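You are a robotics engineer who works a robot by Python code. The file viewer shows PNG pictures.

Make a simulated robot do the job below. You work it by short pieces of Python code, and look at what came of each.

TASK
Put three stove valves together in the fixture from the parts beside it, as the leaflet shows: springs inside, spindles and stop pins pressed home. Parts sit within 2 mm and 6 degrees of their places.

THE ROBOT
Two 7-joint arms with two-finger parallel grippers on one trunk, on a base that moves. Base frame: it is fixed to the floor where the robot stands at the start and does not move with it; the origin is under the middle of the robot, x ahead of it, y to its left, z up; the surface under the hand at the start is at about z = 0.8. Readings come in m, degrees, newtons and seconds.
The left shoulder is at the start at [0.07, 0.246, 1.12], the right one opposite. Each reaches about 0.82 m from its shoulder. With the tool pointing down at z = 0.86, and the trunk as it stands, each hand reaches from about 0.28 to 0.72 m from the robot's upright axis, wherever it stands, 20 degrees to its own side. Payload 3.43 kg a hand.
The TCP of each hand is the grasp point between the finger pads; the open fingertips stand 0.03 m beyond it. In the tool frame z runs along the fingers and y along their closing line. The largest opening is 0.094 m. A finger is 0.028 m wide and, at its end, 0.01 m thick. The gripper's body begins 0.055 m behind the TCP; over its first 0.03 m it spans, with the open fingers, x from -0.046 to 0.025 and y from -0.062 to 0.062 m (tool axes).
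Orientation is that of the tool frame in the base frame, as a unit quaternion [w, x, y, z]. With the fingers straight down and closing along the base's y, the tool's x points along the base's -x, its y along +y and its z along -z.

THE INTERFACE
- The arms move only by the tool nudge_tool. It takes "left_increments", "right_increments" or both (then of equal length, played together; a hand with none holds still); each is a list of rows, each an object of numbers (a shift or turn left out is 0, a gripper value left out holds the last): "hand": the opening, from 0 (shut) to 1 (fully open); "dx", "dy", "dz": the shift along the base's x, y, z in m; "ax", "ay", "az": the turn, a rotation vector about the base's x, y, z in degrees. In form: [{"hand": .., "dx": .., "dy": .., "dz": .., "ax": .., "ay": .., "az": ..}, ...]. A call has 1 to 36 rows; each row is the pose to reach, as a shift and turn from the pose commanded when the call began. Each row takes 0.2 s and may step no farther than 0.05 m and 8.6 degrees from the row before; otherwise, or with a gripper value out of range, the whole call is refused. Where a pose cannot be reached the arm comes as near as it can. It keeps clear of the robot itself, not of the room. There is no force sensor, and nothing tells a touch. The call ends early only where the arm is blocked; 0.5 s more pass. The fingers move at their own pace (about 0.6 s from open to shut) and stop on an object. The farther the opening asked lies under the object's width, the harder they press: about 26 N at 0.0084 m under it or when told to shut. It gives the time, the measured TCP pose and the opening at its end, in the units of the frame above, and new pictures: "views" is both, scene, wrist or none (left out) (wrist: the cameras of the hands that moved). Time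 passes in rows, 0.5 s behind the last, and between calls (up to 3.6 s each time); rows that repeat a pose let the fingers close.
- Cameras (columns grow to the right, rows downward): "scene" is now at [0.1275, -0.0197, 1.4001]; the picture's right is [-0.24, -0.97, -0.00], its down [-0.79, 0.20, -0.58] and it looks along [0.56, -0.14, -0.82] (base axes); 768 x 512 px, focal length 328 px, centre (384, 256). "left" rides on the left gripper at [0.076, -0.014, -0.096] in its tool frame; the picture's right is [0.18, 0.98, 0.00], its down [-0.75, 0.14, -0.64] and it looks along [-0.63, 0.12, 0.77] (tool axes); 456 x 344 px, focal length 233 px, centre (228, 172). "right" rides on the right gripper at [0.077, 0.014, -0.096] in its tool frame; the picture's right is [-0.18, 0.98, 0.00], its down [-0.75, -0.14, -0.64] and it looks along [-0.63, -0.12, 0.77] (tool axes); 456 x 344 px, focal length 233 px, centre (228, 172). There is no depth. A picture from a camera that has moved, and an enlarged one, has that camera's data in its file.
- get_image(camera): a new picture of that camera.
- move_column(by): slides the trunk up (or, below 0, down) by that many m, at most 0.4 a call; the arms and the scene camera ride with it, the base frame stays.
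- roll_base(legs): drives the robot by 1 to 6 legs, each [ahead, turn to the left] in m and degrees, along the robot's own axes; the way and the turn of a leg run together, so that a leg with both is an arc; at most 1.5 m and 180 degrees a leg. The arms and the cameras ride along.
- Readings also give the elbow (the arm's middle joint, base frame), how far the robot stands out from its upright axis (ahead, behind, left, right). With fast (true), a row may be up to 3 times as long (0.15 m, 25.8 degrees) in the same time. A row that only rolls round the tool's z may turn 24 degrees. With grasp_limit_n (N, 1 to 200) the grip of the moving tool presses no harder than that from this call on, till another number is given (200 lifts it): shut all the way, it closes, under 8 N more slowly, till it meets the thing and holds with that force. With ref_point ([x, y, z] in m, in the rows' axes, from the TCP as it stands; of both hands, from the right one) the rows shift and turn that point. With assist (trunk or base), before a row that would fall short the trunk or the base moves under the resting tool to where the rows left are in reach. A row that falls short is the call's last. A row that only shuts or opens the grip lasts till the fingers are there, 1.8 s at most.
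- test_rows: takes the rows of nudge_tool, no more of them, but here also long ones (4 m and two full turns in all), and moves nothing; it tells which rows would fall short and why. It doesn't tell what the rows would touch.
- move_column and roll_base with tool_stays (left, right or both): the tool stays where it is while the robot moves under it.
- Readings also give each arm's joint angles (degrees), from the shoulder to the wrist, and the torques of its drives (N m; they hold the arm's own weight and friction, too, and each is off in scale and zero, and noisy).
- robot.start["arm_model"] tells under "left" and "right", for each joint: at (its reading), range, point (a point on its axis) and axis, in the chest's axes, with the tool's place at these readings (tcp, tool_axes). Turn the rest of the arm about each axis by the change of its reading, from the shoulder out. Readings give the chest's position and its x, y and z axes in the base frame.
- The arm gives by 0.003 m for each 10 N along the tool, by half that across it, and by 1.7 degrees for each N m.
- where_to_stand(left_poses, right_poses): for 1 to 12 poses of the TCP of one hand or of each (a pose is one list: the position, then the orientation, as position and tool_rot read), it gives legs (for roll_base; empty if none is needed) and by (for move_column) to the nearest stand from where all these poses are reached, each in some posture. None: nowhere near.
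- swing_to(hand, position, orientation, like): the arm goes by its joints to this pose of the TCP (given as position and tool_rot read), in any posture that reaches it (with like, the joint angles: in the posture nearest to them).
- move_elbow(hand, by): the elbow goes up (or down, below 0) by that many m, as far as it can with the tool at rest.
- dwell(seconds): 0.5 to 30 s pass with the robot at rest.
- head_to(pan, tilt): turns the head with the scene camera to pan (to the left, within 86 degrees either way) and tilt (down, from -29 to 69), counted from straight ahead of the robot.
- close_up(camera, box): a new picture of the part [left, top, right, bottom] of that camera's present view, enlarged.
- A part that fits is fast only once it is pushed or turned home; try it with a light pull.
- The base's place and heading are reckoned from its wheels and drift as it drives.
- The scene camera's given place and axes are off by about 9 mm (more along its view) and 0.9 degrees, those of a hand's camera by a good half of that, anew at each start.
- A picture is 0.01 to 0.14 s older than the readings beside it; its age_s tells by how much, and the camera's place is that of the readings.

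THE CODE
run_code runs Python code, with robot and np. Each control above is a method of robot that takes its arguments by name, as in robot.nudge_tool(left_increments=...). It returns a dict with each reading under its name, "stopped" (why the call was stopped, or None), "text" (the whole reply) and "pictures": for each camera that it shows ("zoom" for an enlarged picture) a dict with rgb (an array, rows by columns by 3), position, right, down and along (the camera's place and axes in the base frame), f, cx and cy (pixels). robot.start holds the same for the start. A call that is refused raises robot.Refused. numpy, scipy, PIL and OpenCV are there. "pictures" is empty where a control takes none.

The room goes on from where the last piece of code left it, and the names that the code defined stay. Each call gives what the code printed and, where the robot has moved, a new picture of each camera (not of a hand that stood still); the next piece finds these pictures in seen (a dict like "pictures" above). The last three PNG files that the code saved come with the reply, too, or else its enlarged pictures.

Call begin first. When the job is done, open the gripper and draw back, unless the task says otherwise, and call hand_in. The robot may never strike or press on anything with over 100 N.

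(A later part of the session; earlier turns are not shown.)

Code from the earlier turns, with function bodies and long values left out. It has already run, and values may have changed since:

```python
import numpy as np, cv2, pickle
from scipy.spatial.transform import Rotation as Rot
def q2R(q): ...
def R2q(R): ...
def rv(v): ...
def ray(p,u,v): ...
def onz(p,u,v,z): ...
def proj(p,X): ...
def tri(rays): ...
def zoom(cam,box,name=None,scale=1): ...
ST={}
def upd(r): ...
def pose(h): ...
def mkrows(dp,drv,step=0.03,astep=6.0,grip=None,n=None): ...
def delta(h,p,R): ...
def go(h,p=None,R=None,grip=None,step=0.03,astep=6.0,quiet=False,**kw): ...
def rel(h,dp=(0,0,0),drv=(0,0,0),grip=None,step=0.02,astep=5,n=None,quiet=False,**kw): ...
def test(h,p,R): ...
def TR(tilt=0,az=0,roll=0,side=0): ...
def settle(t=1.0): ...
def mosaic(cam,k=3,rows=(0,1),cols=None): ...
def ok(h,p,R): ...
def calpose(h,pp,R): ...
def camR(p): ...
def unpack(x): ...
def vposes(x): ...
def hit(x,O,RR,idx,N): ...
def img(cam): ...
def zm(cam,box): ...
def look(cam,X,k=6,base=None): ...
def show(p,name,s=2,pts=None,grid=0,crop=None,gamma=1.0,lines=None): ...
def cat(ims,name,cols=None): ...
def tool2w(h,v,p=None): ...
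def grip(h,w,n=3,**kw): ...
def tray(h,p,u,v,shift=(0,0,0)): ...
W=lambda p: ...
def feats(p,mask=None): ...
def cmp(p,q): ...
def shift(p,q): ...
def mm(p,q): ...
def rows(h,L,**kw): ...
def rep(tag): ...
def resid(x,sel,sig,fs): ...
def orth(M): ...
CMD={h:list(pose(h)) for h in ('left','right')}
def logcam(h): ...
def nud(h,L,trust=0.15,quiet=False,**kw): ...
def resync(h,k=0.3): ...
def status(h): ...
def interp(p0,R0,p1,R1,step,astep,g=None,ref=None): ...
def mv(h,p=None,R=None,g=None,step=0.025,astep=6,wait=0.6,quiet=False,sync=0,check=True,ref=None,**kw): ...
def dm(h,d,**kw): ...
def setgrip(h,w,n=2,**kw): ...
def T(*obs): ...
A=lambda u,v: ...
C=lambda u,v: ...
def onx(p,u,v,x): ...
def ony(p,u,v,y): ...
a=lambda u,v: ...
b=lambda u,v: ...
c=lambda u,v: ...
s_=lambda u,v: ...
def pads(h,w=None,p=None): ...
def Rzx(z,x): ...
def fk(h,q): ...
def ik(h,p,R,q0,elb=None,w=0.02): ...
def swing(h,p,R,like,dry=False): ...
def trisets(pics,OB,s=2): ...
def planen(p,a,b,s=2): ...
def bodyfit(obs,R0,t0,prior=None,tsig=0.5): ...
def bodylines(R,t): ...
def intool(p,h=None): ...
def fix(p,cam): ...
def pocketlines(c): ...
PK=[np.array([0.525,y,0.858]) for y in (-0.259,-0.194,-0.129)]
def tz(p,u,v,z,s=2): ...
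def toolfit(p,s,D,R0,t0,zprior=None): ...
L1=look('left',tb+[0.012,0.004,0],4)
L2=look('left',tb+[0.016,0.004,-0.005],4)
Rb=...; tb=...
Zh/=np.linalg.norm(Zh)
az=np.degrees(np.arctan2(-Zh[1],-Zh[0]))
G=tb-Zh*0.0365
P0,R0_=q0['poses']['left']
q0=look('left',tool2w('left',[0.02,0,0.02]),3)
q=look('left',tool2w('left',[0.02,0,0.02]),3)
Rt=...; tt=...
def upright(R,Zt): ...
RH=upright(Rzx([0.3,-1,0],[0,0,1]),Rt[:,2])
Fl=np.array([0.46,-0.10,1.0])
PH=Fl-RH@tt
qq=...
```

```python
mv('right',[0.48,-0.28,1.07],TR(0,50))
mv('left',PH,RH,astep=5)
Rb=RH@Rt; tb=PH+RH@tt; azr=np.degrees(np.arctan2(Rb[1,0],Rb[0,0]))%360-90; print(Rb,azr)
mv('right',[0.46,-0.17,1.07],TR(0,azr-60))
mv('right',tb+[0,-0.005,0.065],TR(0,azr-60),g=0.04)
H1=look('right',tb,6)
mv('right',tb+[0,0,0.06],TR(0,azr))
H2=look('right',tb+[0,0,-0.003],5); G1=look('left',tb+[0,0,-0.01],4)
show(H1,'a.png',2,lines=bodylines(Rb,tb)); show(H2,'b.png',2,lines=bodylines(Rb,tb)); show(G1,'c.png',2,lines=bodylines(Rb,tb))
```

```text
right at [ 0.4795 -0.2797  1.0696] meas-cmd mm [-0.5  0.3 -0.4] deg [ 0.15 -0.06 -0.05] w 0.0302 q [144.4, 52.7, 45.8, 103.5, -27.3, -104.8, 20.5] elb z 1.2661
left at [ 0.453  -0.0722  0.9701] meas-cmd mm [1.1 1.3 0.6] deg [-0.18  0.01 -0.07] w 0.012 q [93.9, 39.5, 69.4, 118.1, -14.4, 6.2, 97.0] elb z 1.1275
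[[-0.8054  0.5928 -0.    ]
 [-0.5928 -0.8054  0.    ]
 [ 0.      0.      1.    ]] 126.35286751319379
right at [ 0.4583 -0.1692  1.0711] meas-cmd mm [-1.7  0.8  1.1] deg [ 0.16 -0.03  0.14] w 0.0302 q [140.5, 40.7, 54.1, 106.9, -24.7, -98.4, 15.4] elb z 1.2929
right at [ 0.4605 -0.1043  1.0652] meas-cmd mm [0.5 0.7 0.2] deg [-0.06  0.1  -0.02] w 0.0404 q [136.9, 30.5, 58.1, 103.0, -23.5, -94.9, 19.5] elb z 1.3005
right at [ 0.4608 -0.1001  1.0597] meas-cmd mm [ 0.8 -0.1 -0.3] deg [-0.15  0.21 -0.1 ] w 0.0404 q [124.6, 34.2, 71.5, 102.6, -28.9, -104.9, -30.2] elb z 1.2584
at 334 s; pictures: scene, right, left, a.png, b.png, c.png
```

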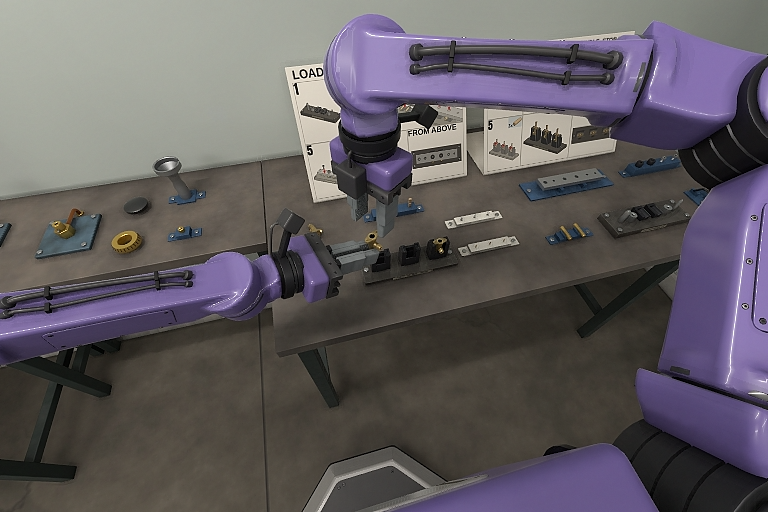

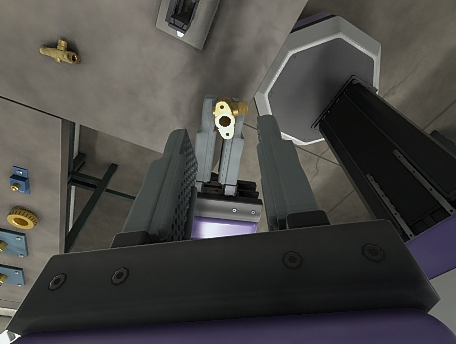

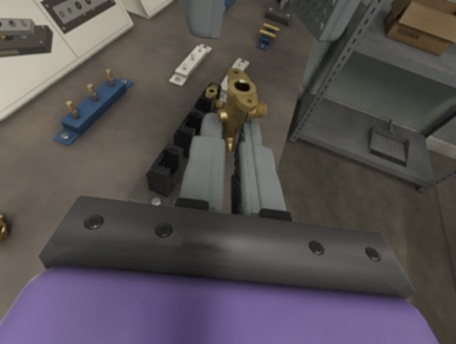

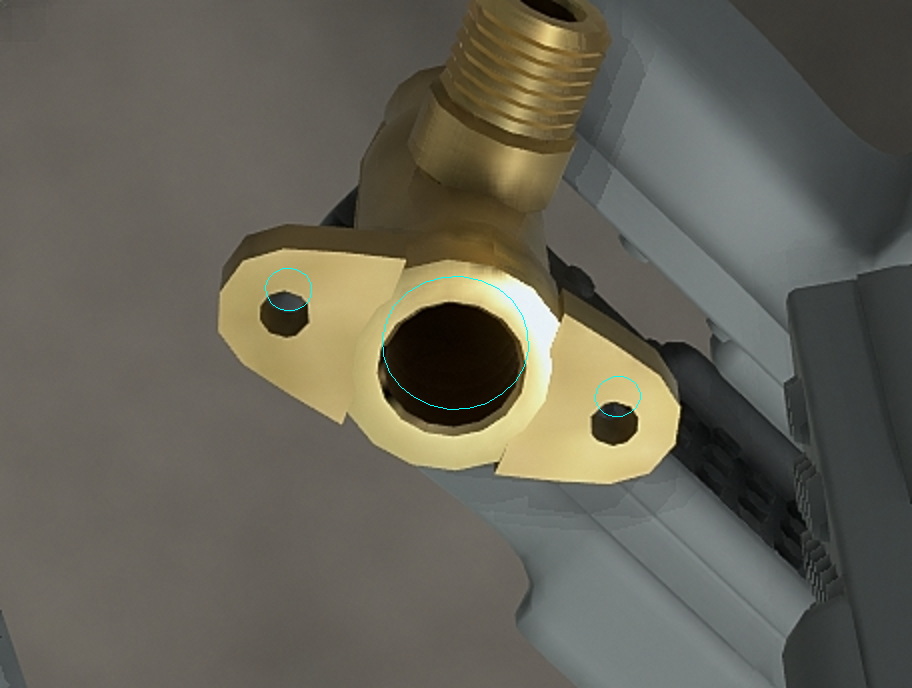

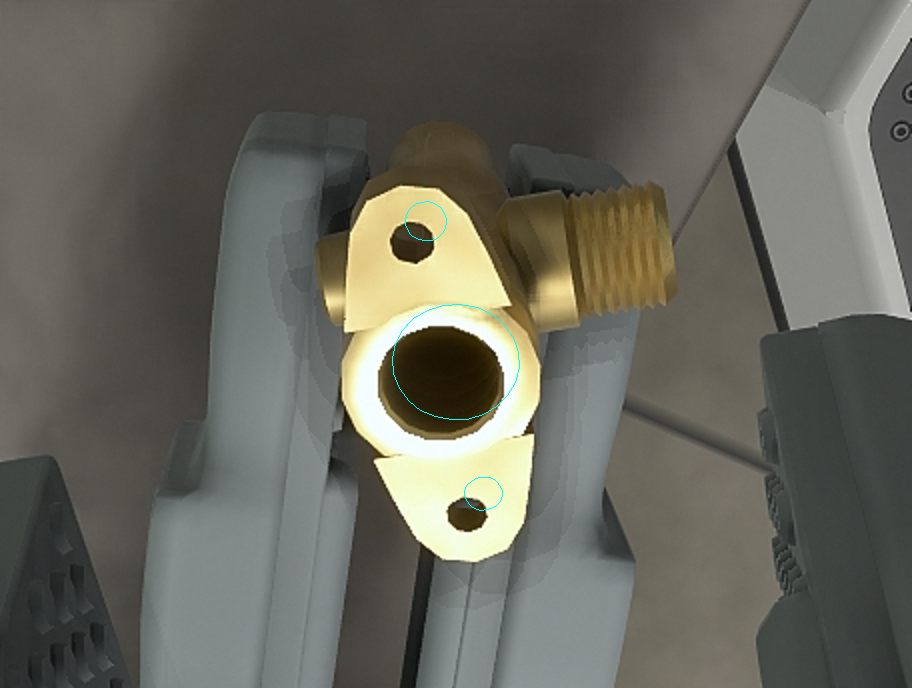

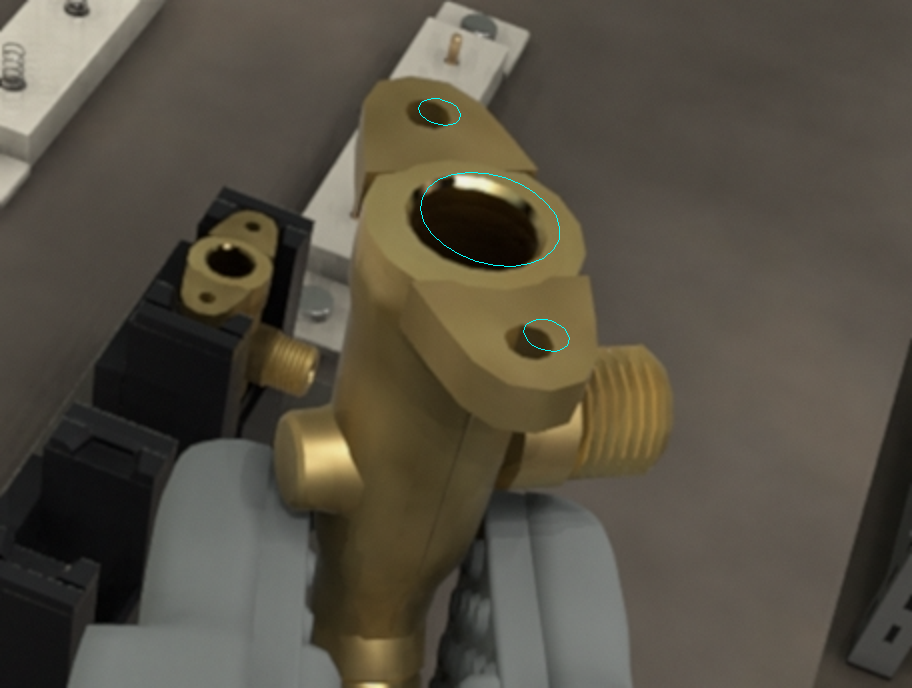

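```python
Rb,tb=bodyfit([(H1,2,dict(Ep=(284,313),Em=(614,423),bore=(451,368),inlet=(548,6))),(H2,2,dict(Ep=(412,242),Em=(467,515),bore=(441,383),boss=(320,282),inlet=(672,243))),
 (G1,2,dict(Ep=(429,114),Em=(530,341),bore=(474,222),boss=(288,461),inlet=(658,408)))],Rb,tb,tsig=0.5); print(Rb,tb)
Rg=Rzx(-Rb[:,2],Rb[:,1])
mv('right',tb+Rb[:,2]*0.040,Rg,g=0.026,step=0.008)
mv('right',tb+Rb[:,2]*0.0268,step=0.004)
H4=look('right',tb,5); show(H4,'a.png',2,lines=bodylines(Rb,tb)+pads('right',p=H4))
G2=look('left',tb,5); show(G2,'b.png',2,lines=bodylines(Rb,tb)+pads('right',p=H4))
```

```text
fit cost 5.9 sd [0.4  0.39 0.26 0.3  0.34 0.44]
[[-0.8135  0.5815 -0.0056]
 [-0.5815 -0.8135 -0.0033]
 [-0.0065  0.0006  1.    ]] [ 0.4607 -0.0987  1.0007]
right at [ 0.4615 -0.0984  1.0403] meas-cmd mm [ 1.   0.4 -0.4] deg [0.06 0.06 0.08] w 0.0262 q [123.0, 34.5, 70.8, 104.3, -32.6, -101.4, -30.3] elb z 1.2516
right at [ 0.4604 -0.0974  1.0274] meas-cmd mm [-0.1  1.4 -0.1] deg [0.06 0.06 0.08] w 0.0262 q [120.7, 35.0, 71.4, 105.3, -35.3, -100.4, -29.7] elb z 1.2412
at 338 s; pictures: scene, right, a.png, b.png
```

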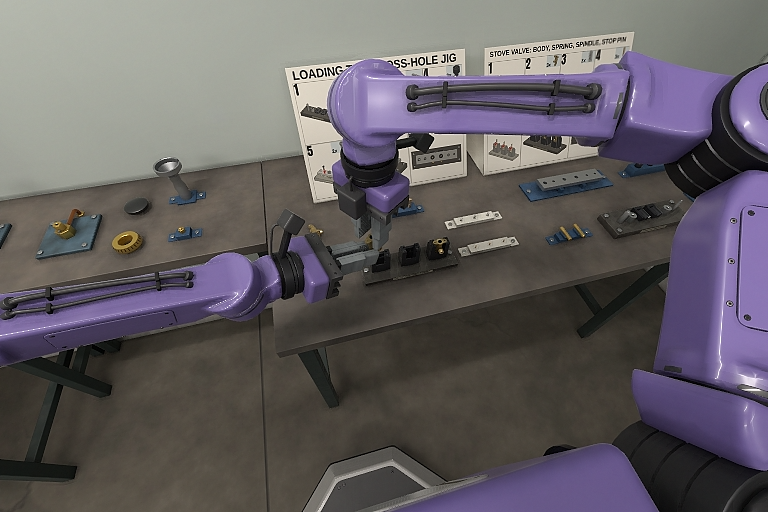

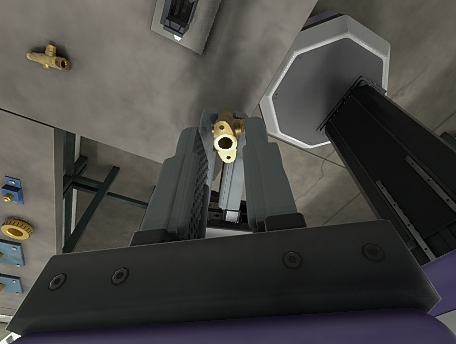

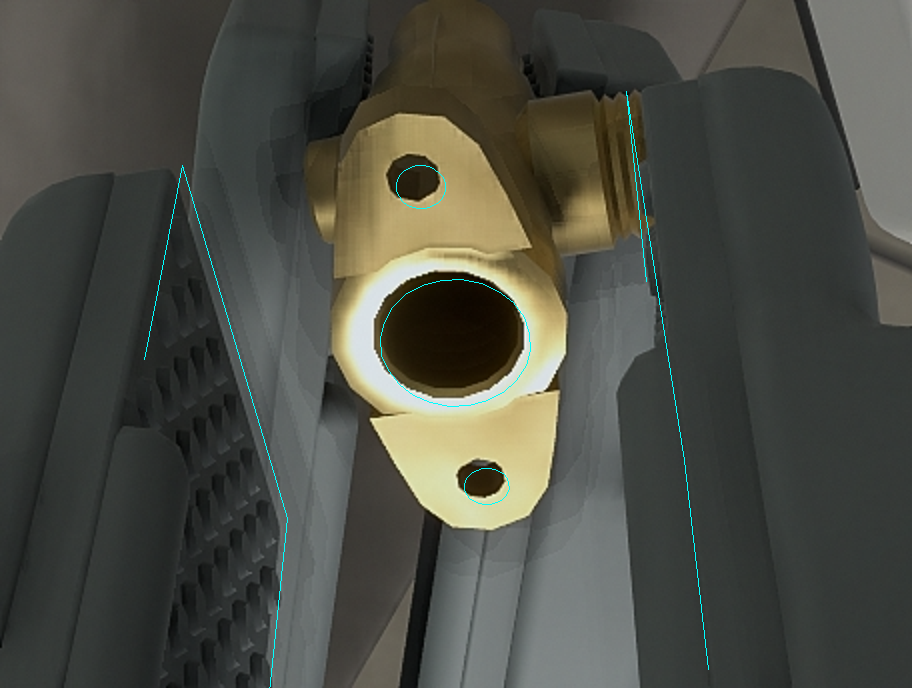

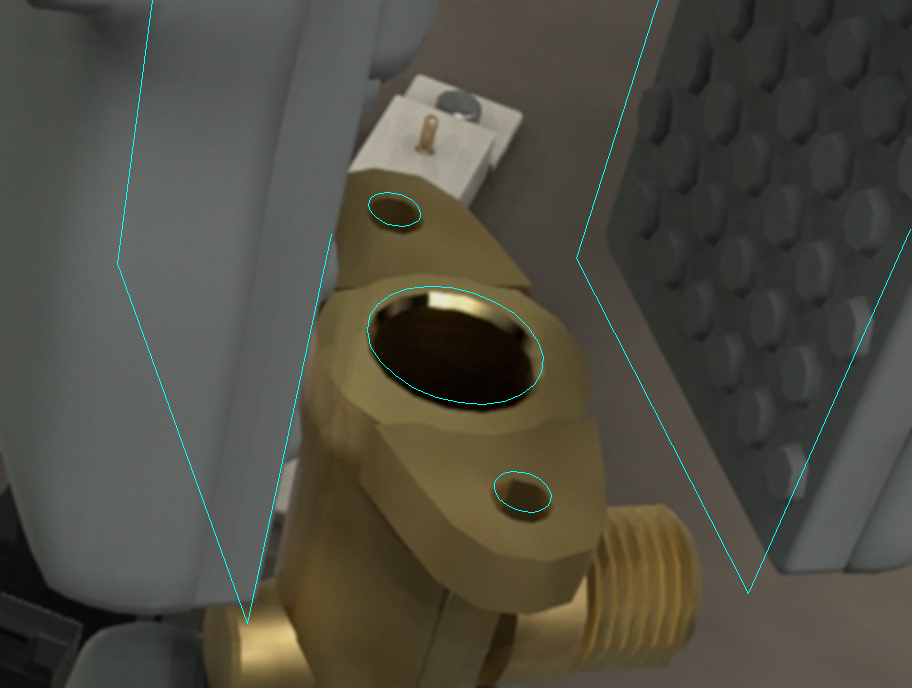

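```python
dm('right',[0,0,-1.4])
G2=look('left',tb,5)
print(setgrip('right',0.0,n=3,grasp_limit_n=20)); settle(0.8); print(ST['right_width'],ST['left_width'])
G3=look('left',tb,5); H5=look('right',tb,5)
cat([show(G2,None,1.5),show(G3,None,1.5)],'a.png'); show(H5,'b.png',2)
```

```text
right at [ 0.461  -0.0986  1.0266] meas-cmd mm [0.5 0.2 0.5] deg [0.06 0.06 0.08] w 0.0262 q [120.5, 35.1, 71.2, 105.3, -35.5, -100.3, -29.9] elb z 1.2417
0.0132
0.0132 0.012
at 341 s; pictures: scene, right, a.png, b.png
```

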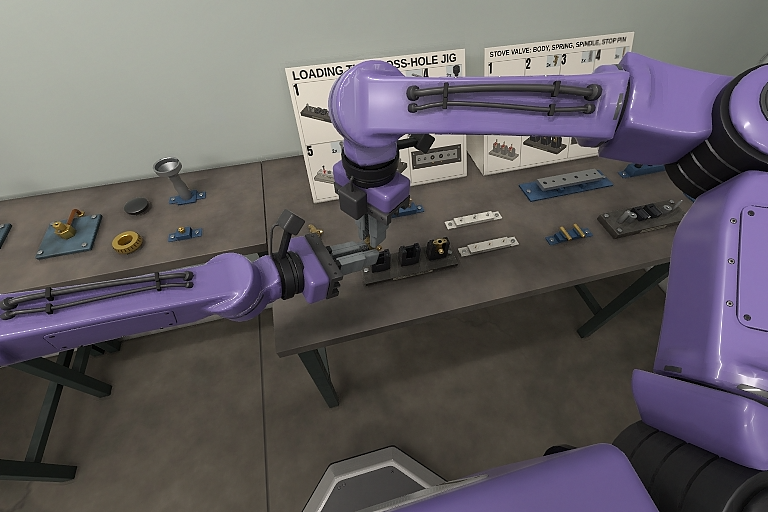

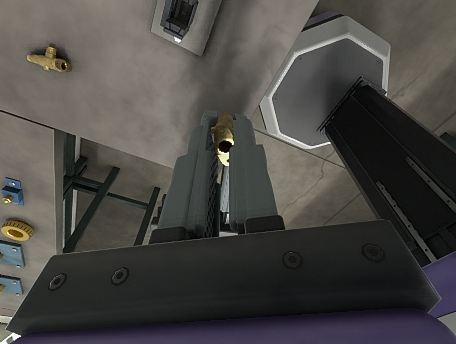

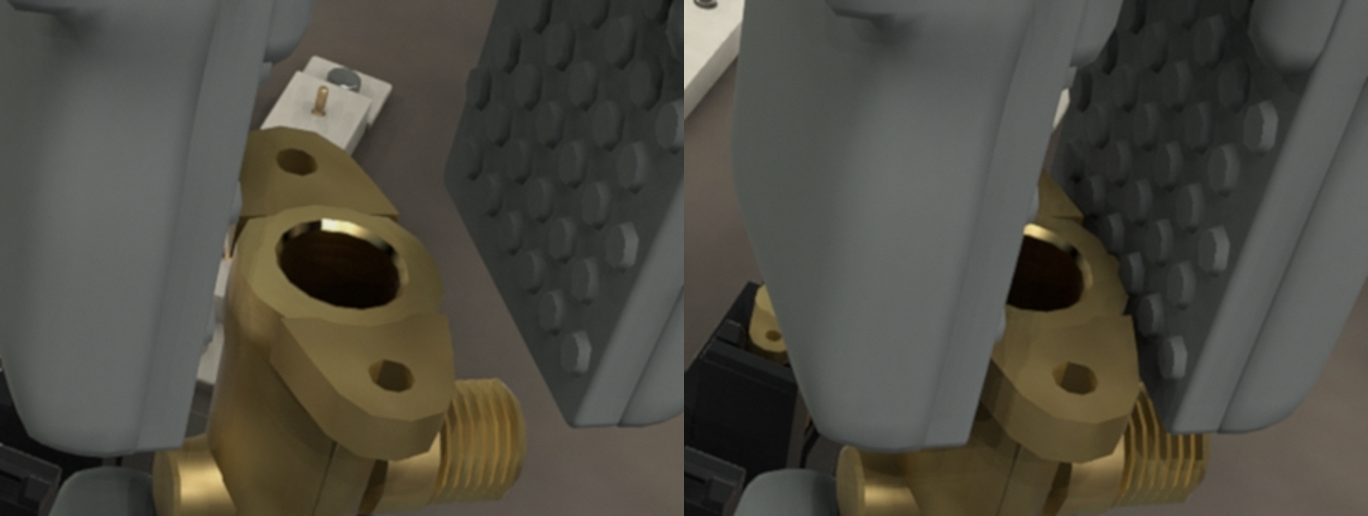

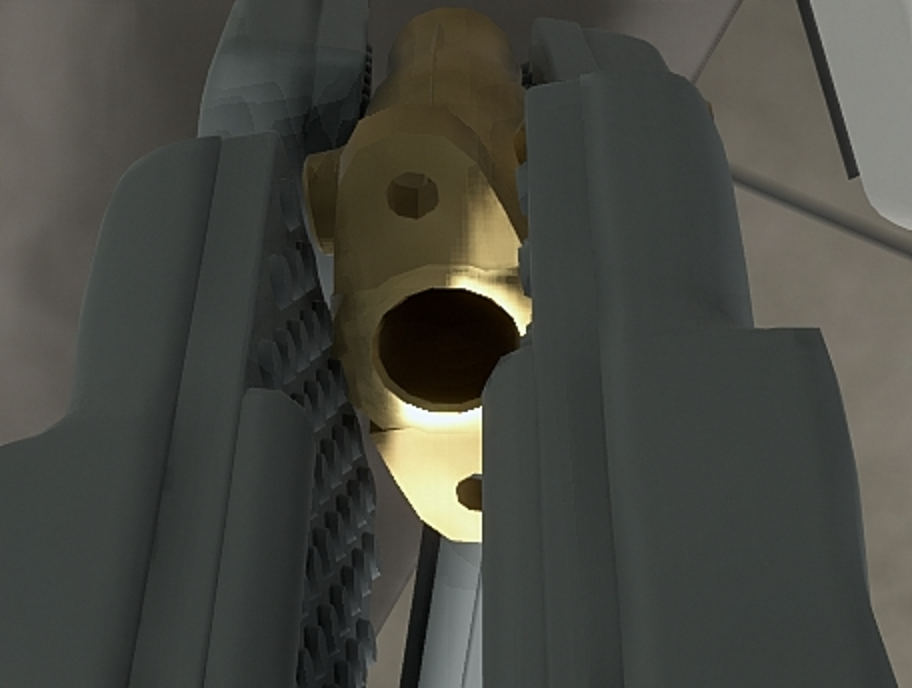

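```python
print(setgrip('left',0.05,n=3)); settle(0.5)
zl=CMD['left'][1][:,2]*[1,1,0]; zl/=np.linalg.norm(zl)
mv('left',CMD['left'][0]-zl*0.05+[0,0,-0.008],step=0.012)
print(ST['right_width'])
H6=look('right',tool2w('right',[0,0,0.027]),5); G1=look('left',tb+[0,0,-0.02],3)
mv('left',[0.45,0.08,0.98])
mv('right',PK[1]+[0,0,0.12],TR(0,90),astep=5)
mv('right',PK[1]+[0,-0.002,0.080],step=0.01)
H7=look('right',tool2w('right',[0,0,0.05]),3.5); S7=look('scene',PK[1]+[0,0,0.015],10)
cat([show(H6,None,1.5,gamma=0.7),show(G1,None,1.5,gamma=0.7)],'c.png')
show(H7,'a.png',2,gamma=0.7,lines=pocketlines(PK[1])); show(S7,'b.png',1.3,gamma=0.7)
```

```text
0.0499
left at [ 0.4382 -0.0262  0.9636] meas-cmd mm [ 0.7 -0.6  2.1] deg [-0.05 -0.09 -0.09] w 0.0499 q [92.2, 49.9, 68.9, 124.3, -15.5, 2.4, 95.0] elb z 1.1189
0.0132
left at [0.4507 0.0801 0.9795] meas-cmd mm [ 0.7  0.1 -0.5] deg [-0.07  0.04 -0.18] w 0.0499 q [99.2, 69.7, 65.8, 126.4, -12.2, -18.6, 100.4] elb z 1.1196
right at [ 0.5246 -0.1931  0.9763] meas-cmd mm [-0.4  0.9 -1.7] deg [0.16 0.16 0.  ] w 0.0132 q [119.9, 41.6, 60.4, 96.7, -40.1, -95.0, -14.1] elb z 1.2198
right at [ 0.5252 -0.1968  0.9379] meas-cmd mm [ 0.2 -0.8 -0.1] deg [0.16 0.16 0.  ] w 0.0132 q [116.0, 41.9, 59.6, 97.3, -45.2, -90.5, -15.2] elb z 1.1993
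at 352 s; pictures: scene, right, left, c.png, a.png, b.png
```

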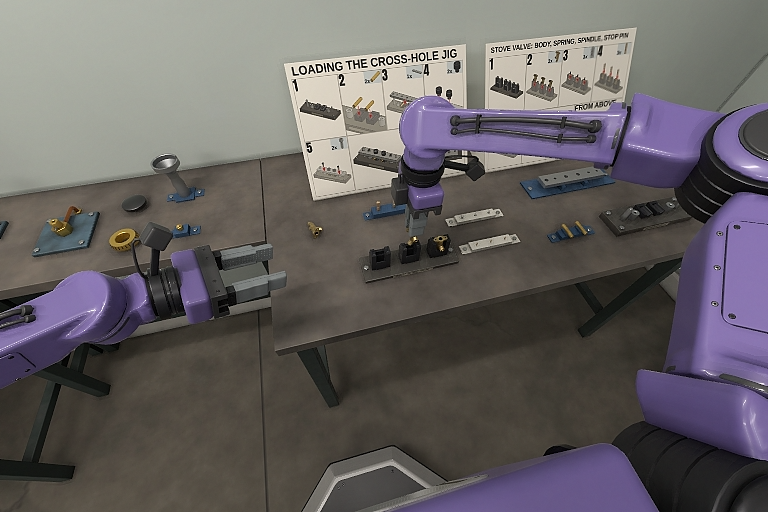

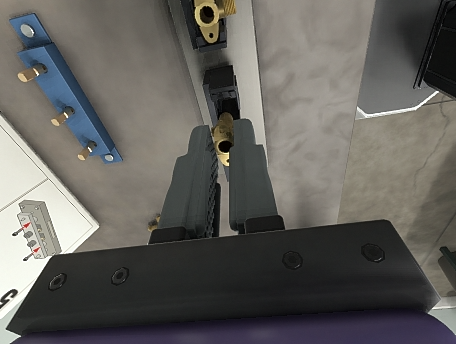

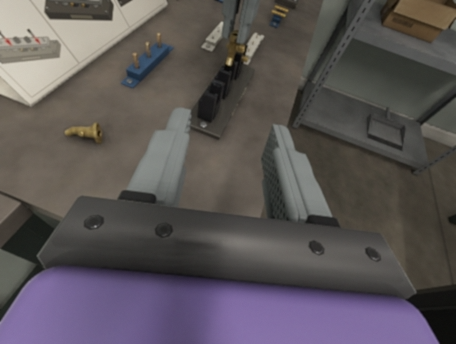

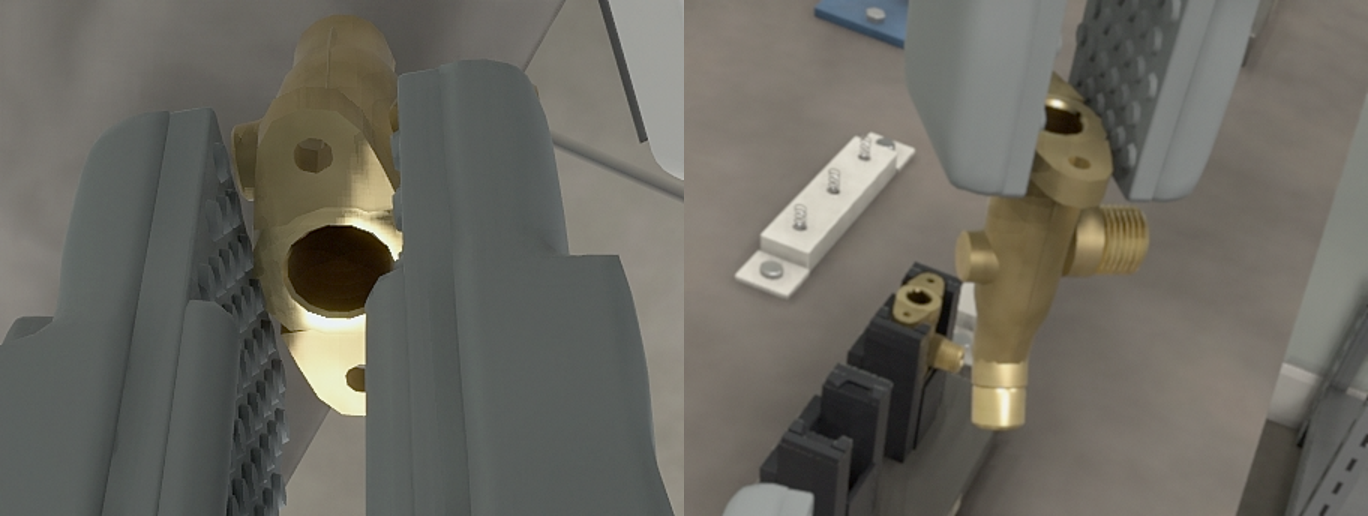

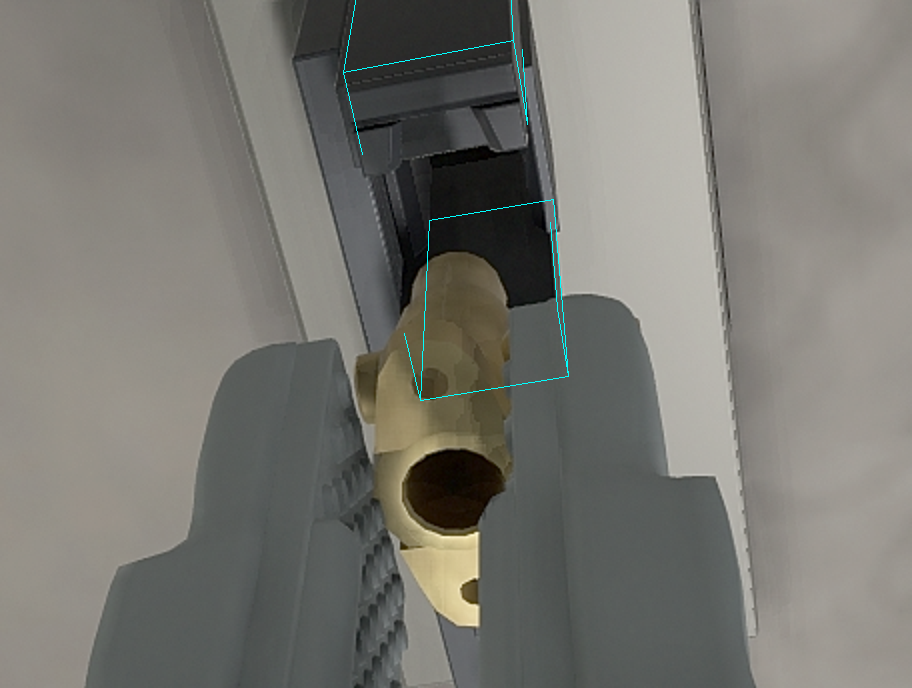

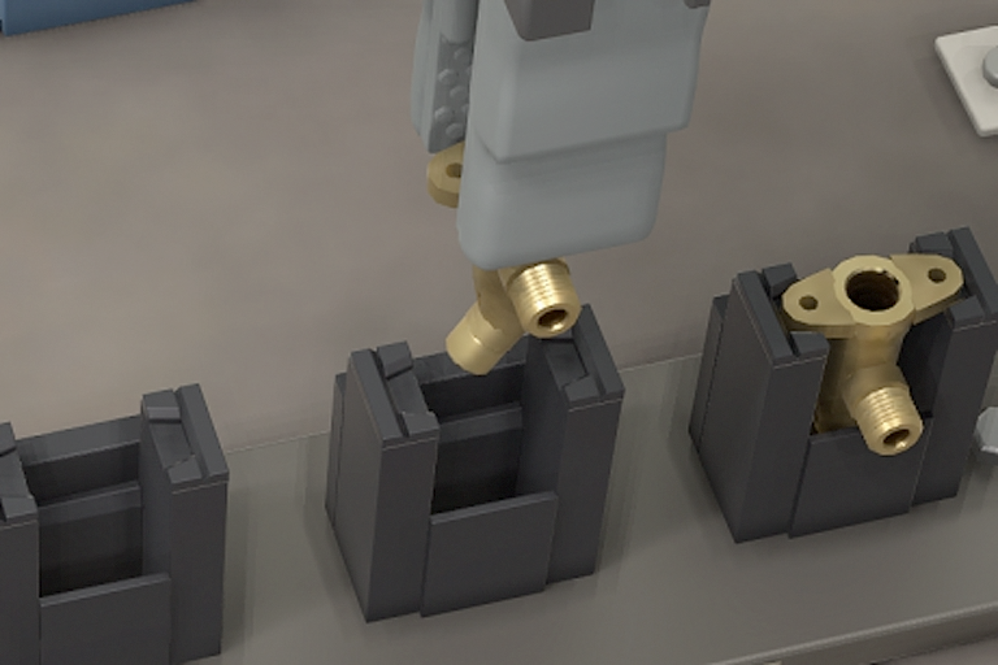

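```python
print(ST['chest position'])
e=tz(H6,313,155,0.0268,1.5); bo=tz(H6,341,270,0.0268,1.5); print(e,bo,tz(H6,362,379,0.0268,1.5), tz(H6,345,50,0.060,1.5))
def aim(p,uv1,uv2,side,bo,s=2):
    a=onz(p,uv1[0]/s,uv1[1]/s,0.858); b=onz(p,uv2[0]/s,uv2[1]/s,0.858); c=(a+b)/2-[0,side*0.020,0]
    P,R=p['poses']['right']; err=c-(P+R@bo/1000); print('pocket',c,'len',np.linalg.norm(a-b),'err mm',err*1000, 'cmd target',(CMD['right'][0]+err)[:2]); return CMD['right'][0]+err
tg=aim(H7,(346,90),(515,59),-1,bo)
mv('right',[tg[0],tg[1]-0.002,0.908],step=0.004)
H9=look('right',tool2w('right',[0.005,0,0.04]),4); S9=look('scene',PK[1]+[0,0,0.0],10)
show(H9,'a.png',2,gamma=0.7); show(S9,'b.png',1,gamma=0.7)
```

```text
[0.0006, 0.0001, 1.1111]
[ 9.6854  0.0753 26.8   ] [-1.0574  0.2129 26.8   ] [-12.2031  -0.1045  26.8   ] [ 1.5272  0.8098 60.    ]
pocket [ 0.5251 -0.1921  0.858 ] len 0.01806254712784542 err mm [  0.017    3.052  -53.1713] cmd target [ 0.525  -0.1929]
right at [ 0.5248 -0.1973  0.9087] meas-cmd mm [-0.2 -2.4  0.7] deg [0.16 0.16 0.  ] w 0.0132 q [113.2, 41.4, 58.2, 97.2, -48.9, -86.3, -16.4] elb z 1.1887
at 354 s; pictures: scene, right, a.png, b.png
```

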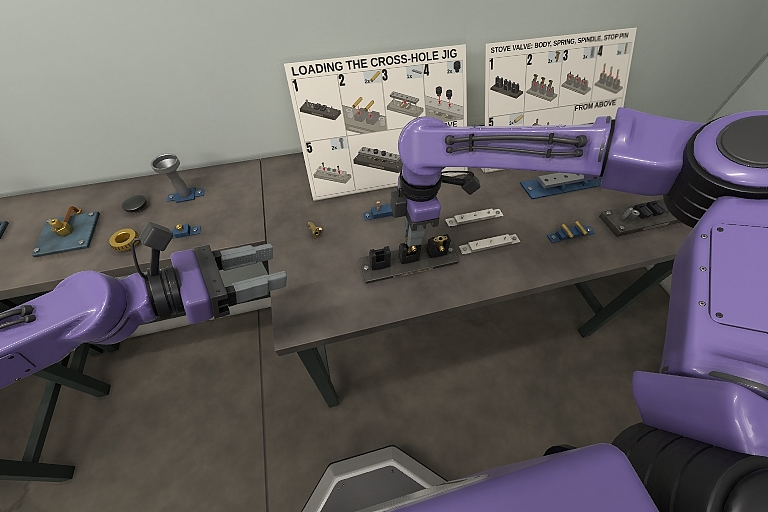

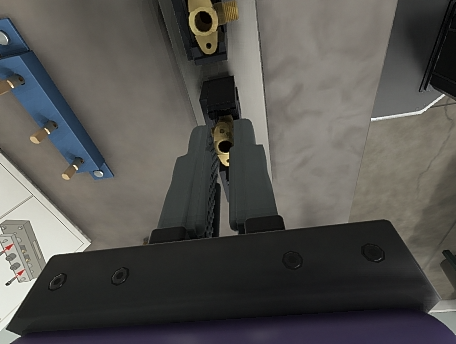

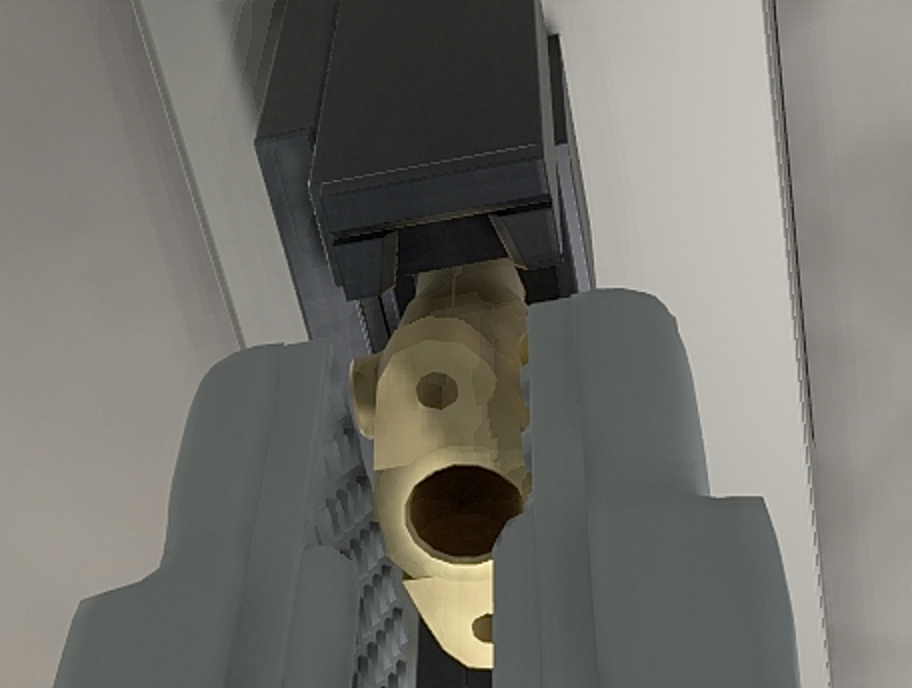

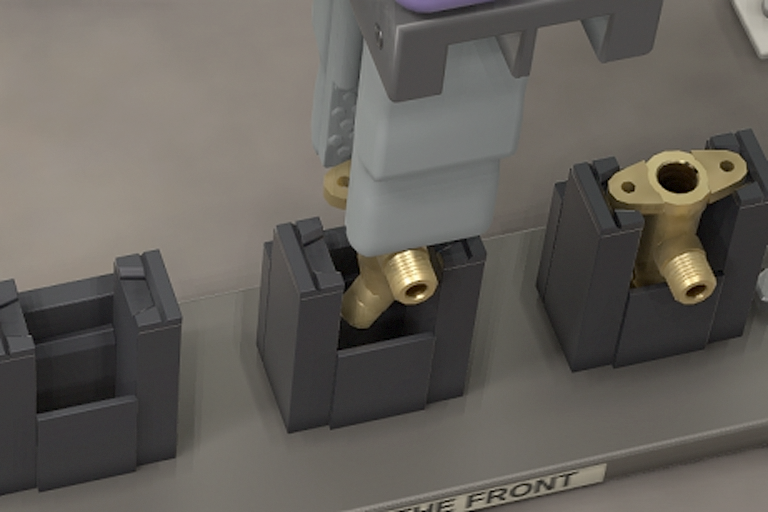

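```python
tg=aim(H9,(324,196),(543,158),-1,bo)
mv('right',[tg[0],tg[1]-0.0005,0.8905],step=0.003)
H9=look('right',tool2w('right',[0.005,0,0.03]),4.5); S9=look('scene',PK[1]+[0,0,0.0],10)
show(H9,'a.png',2,gamma=0.6); show(S9,'b.png',1,gamma=0.7)
```

```text
pocket [ 0.5249 -0.1914  0.858 ] len 0.017714845140550006 err mm [ -0.2692   3.2814 -22.9712] cmd target [ 0.5247 -0.1917]
right at [ 0.5261 -0.1922  0.8918] meas-cmd mm [ 1.4 -0.   1.3] deg [0.08 0.08 0.  ] w 0.0132 q [110.8, 41.0, 58.7, 97.1, -51.3, -84.8, -16.0] elb z 1.18
at 356 s; pictures: scene, right, a.png, b.png
```

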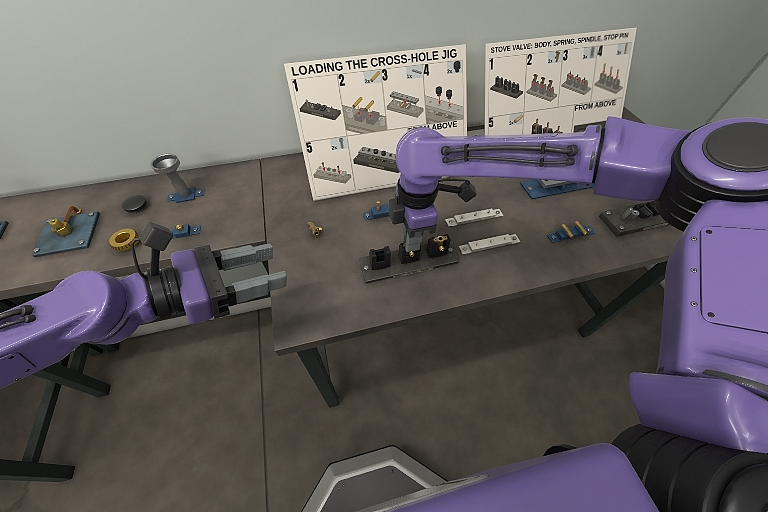

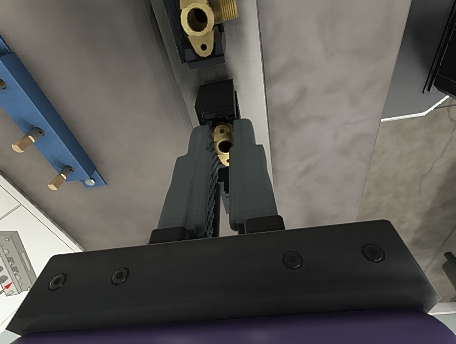

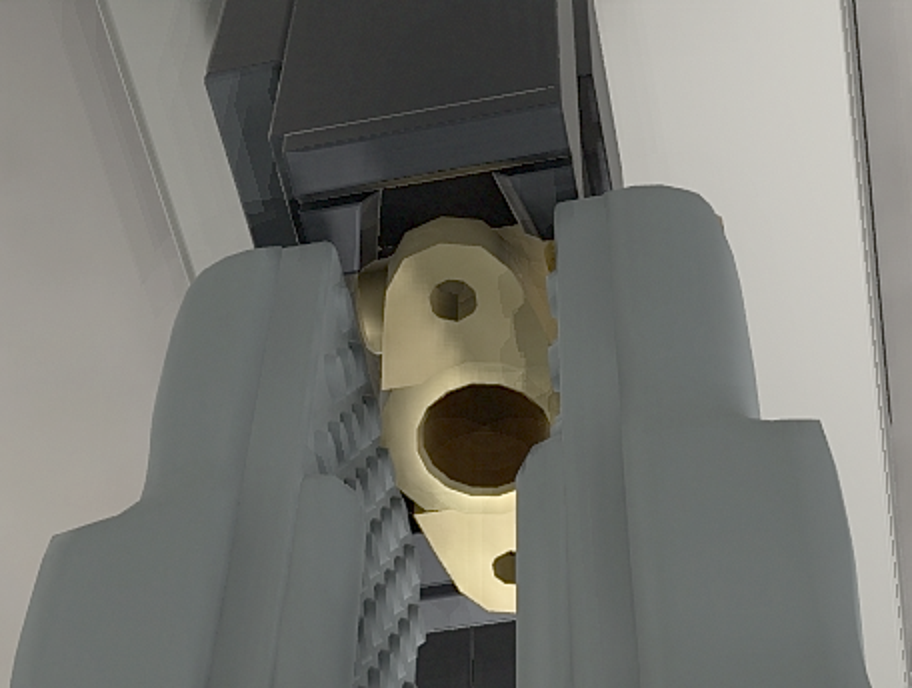

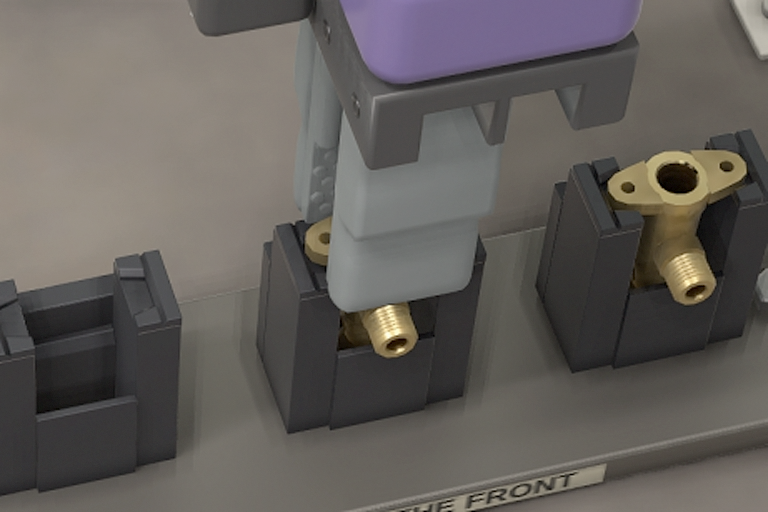

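```python
dm('right',[0,0,-1.6])
setgrip('right',0.018,n=2); settle(0.5); setgrip('right',0.03,n=2); settle(0.5)
dm('right',[0,0,25],step=0.008)
H11=look('right',PK[1],6); 
dm('right',[0,-60,70])
S10=look('scene',(PK[1]+PK[0])/2+[0,0,-0.01],10)
show(H11,'b.png',2,gamma=0.7); show(S10,'c.png',1.3,gamma=0.7)
```

```text
right at [ 0.526  -0.1921  0.8918] meas-cmd mm [1.3 0.1 2.9] deg [0. 0. 0.] w 0.0132 q [110.8, 41.0, 58.7, 97.0, -51.3, -84.8, -16.0] elb z 1.18
right at [ 0.524  -0.1917  0.9147] meas-cmd mm [-0.7  0.5  0.8] deg [0. 0. 0.] w 0.0303 q [113.6, 41.0, 58.7, 97.2, -48.3, -87.1, -15.6] elb z 1.191
right at [ 0.5231 -0.2512  0.9835] meas-cmd mm [-1.6  1.  -0.4] deg [0. 0. 0.] w 0.0303 q [122.1, 49.3, 58.8, 97.4, -40.3, -98.5, -18.8] elb z 1.2076
at 364 s; pictures: scene, right, b.png, c.png
```

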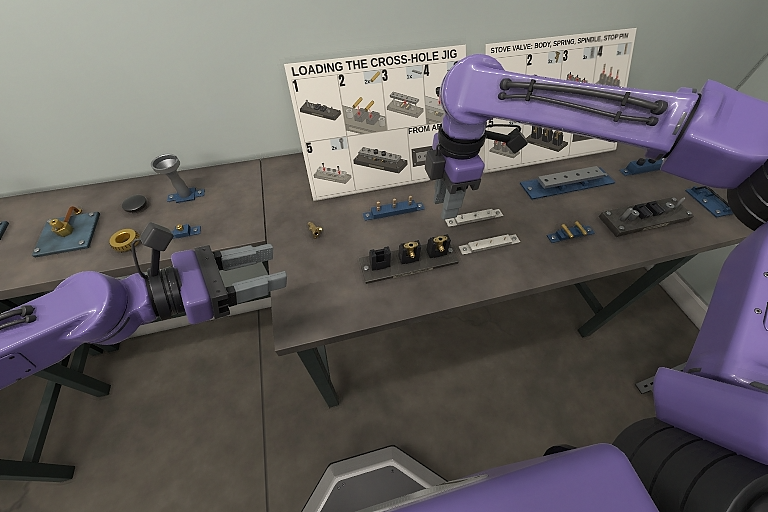

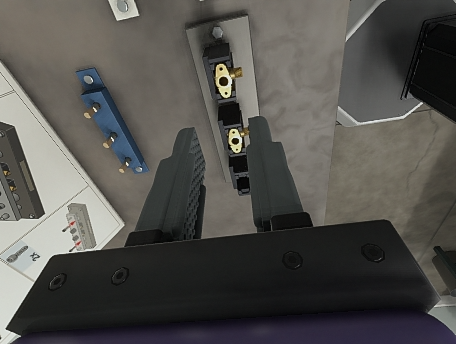

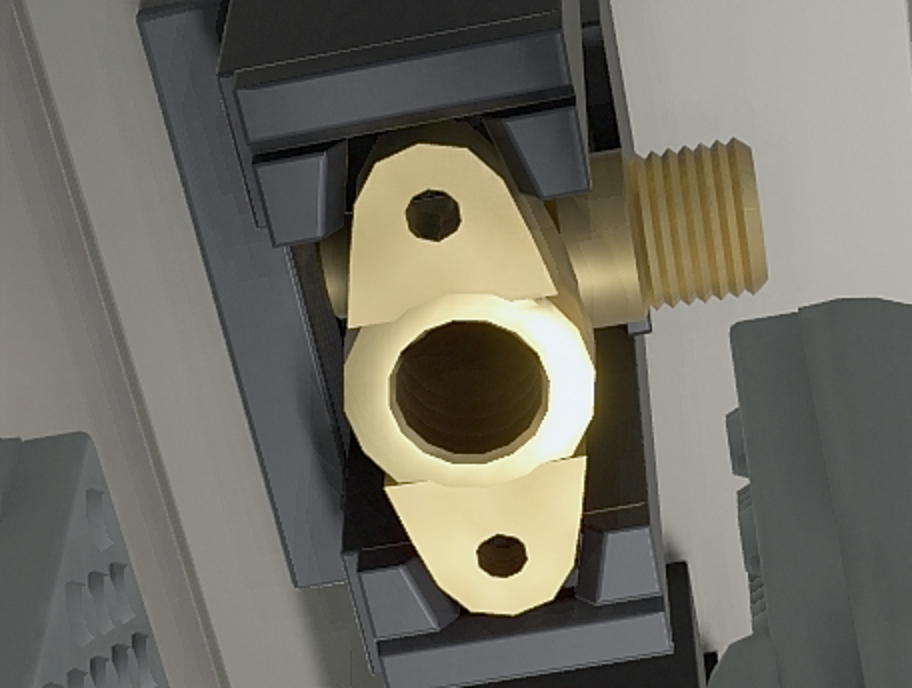

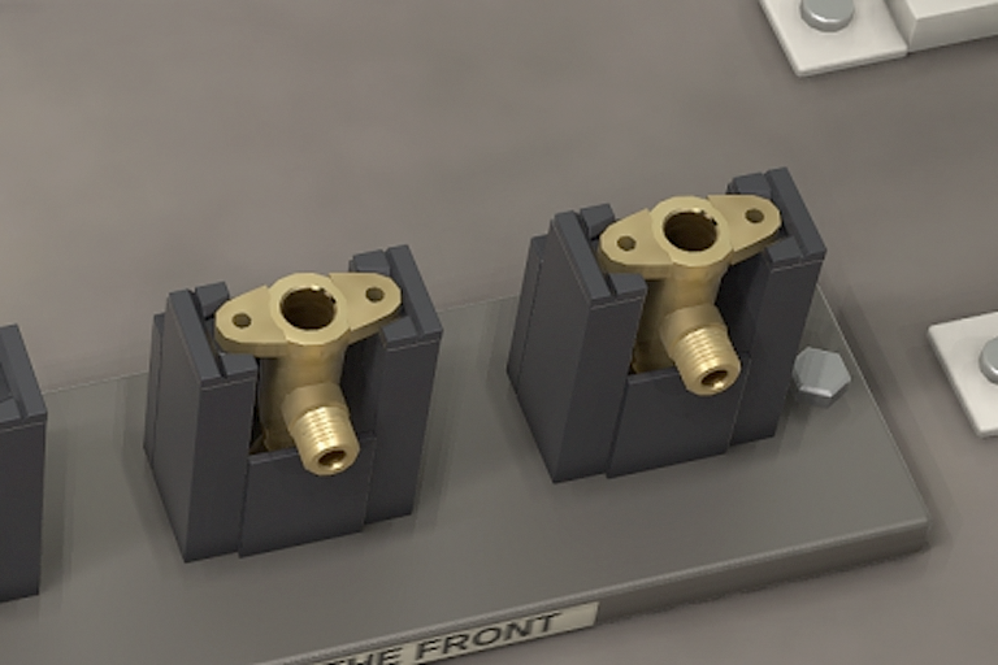

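```python
mv('right',[0.48,-0.33,1.05],TR(0,50))
mv('left',[0.55,0.03,0.97],TR(0,10),astep=5)
B=np.array([0.6613,-0.0068,0.81])
for pp,R in ((B+[0,0,0.07],TR(0,20)),(B+[0.018,0.004,0.022],TR(0,10)),(B+[-0.02,0,0.07],TR(10,-30))):
    print(test('left',pp,R), ik('left',pp,R,np.array(ST['left_joint angles'])))
print(ST['stands out'],ST['chest position'])
```

```text
right at [ 0.482  -0.3295  1.0495] meas-cmd mm [ 2.   0.5 -0.5] deg [ 0.1  -0.21  0.05] w 0.0303 q [141.5, 61.1, 48.0, 102.9, -31.8, -109.6, 18.3] elb z 1.2269
left at [0.5509 0.0295 0.9708] meas-cmd mm [ 0.9 -0.5  0.8] deg [0.23 0.02 0.21] w 0.0499 q [117.0, 11.0, 59.5, 76.0, -30.9, -89.6, 89.9] elb z 1.2333
left hand would fall short: row 1 (row 1: the arm is stretched; short by 0.019 m and 1.0 degrees; no clear posture reaches the last pose from here; it does with the base 0.1 m ahead and 0.0 to the left; it does with the tool turned by [10.0, -28.0, 0.0] degrees about the base axes; with assist the robot looks for a place from which the rows are in reach) (array([ 88.9, -18.1,  60.3,  11. , -31.2, -98.6,  77.9]), 14.23, array([0.3378, 0.1322, 1.0937]))
left hand would fall short: row 1 (row 1: the arm is stretched; short by 0.047 m and 0.0 degrees; no clear posture reaches the last pose from here; it does with the base 0.1 m ahead and 0.0 to the left; it does with the tool turned by [-17.0, -25.0, 0.0] degrees about the base axes; with assist the robot looks for a place from which the rows are in reach) (array([ 84.5, -17.1,  58.7,  11. , -35.1, -90.8,  63.8]), 30.95, array([0.3376, 0.1373, 1.0726]))
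every row is in reach (array([ 97.6,  -0.3,  63.2,  48.8, -46.7, -77.8,  37.1]), 0.01, array([0.3595, 0.2183, 1.1387]))
[0.606, 0.272, 0.354, 0.566] [0.0011, 0.0001, 1.1134]
at 372 s; pictures: scene, right, left
```

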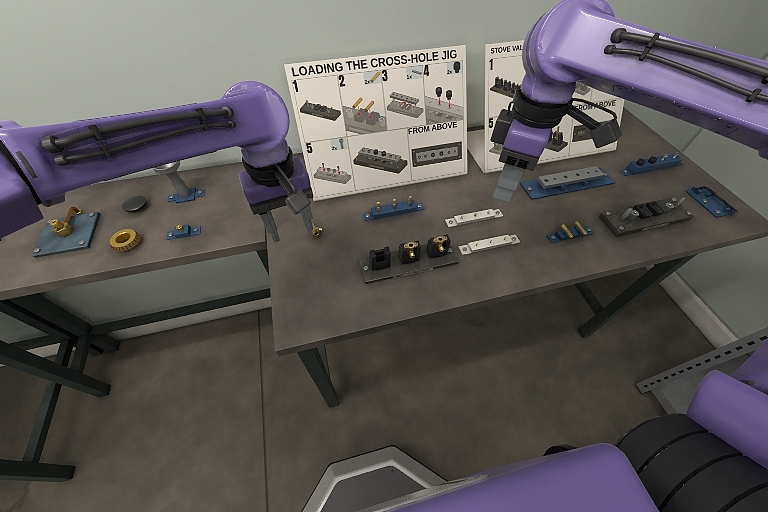

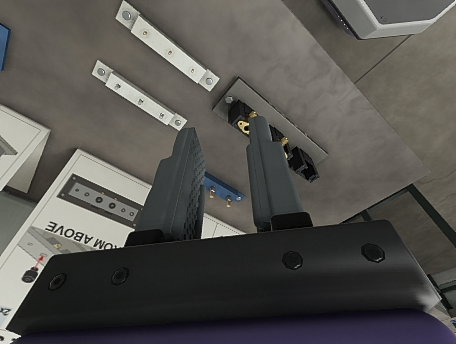

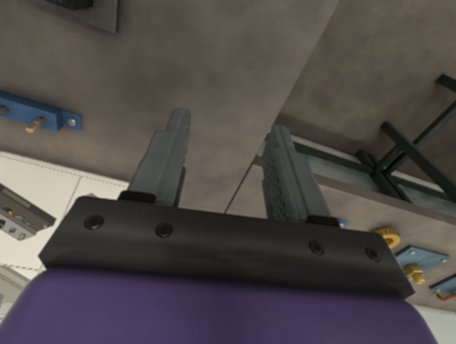

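```python
mv('left',[0.52,0.03,0.97])
r0=np.array(ST['robot x, y, heading'])
r=upd(robot.roll_base(legs=[[0.07,0]])); print(r['stopped'],ST['robot x, y, heading']); settle(0.8)
r1=np.array(ST['robot x, y, heading'])
def afterbase(r0,r1):
    dR=rv([0,0,r1[2]-r0[2]])
    for h in CMD:
        CMD[h]=[dR@(CMD[h][0]-[r0[0],r0[1],0])+[r1[0],r1[1],0],dR@CMD[h][1]]; status(h)
afterbase(r0,r1)
```

```text
left at [0.5203 0.0293 0.9698] meas-cmd mm [ 0.3 -0.7 -0.2] deg [0.22 0.13 0.21] w 0.0499 q [119.6, 14.3, 59.9, 85.0, -32.7, -87.3, 93.8] elb z 1.2403
None [0.0748, 0.0005, -0.4]
left at [0.5898 0.0283 0.97  ] meas-cmd mm [-7.3  1.8  0. ] deg [0.22 0.13 0.5 ] w 0.0499 q [119.6, 14.3, 59.9, 85.0, -32.7, -87.3, 93.8] elb z 1.2406
right at [ 0.5521 -0.3302  1.0497] meas-cmd mm [-2.5  3.1 -0.3] deg [0.06 0.15 0.3 ] w 0.0303 q [141.6, 60.7, 48.0, 102.5, -31.2, -110.0, 18.4] elb z 1.229
at 376 s; pictures: scene, right, left
```

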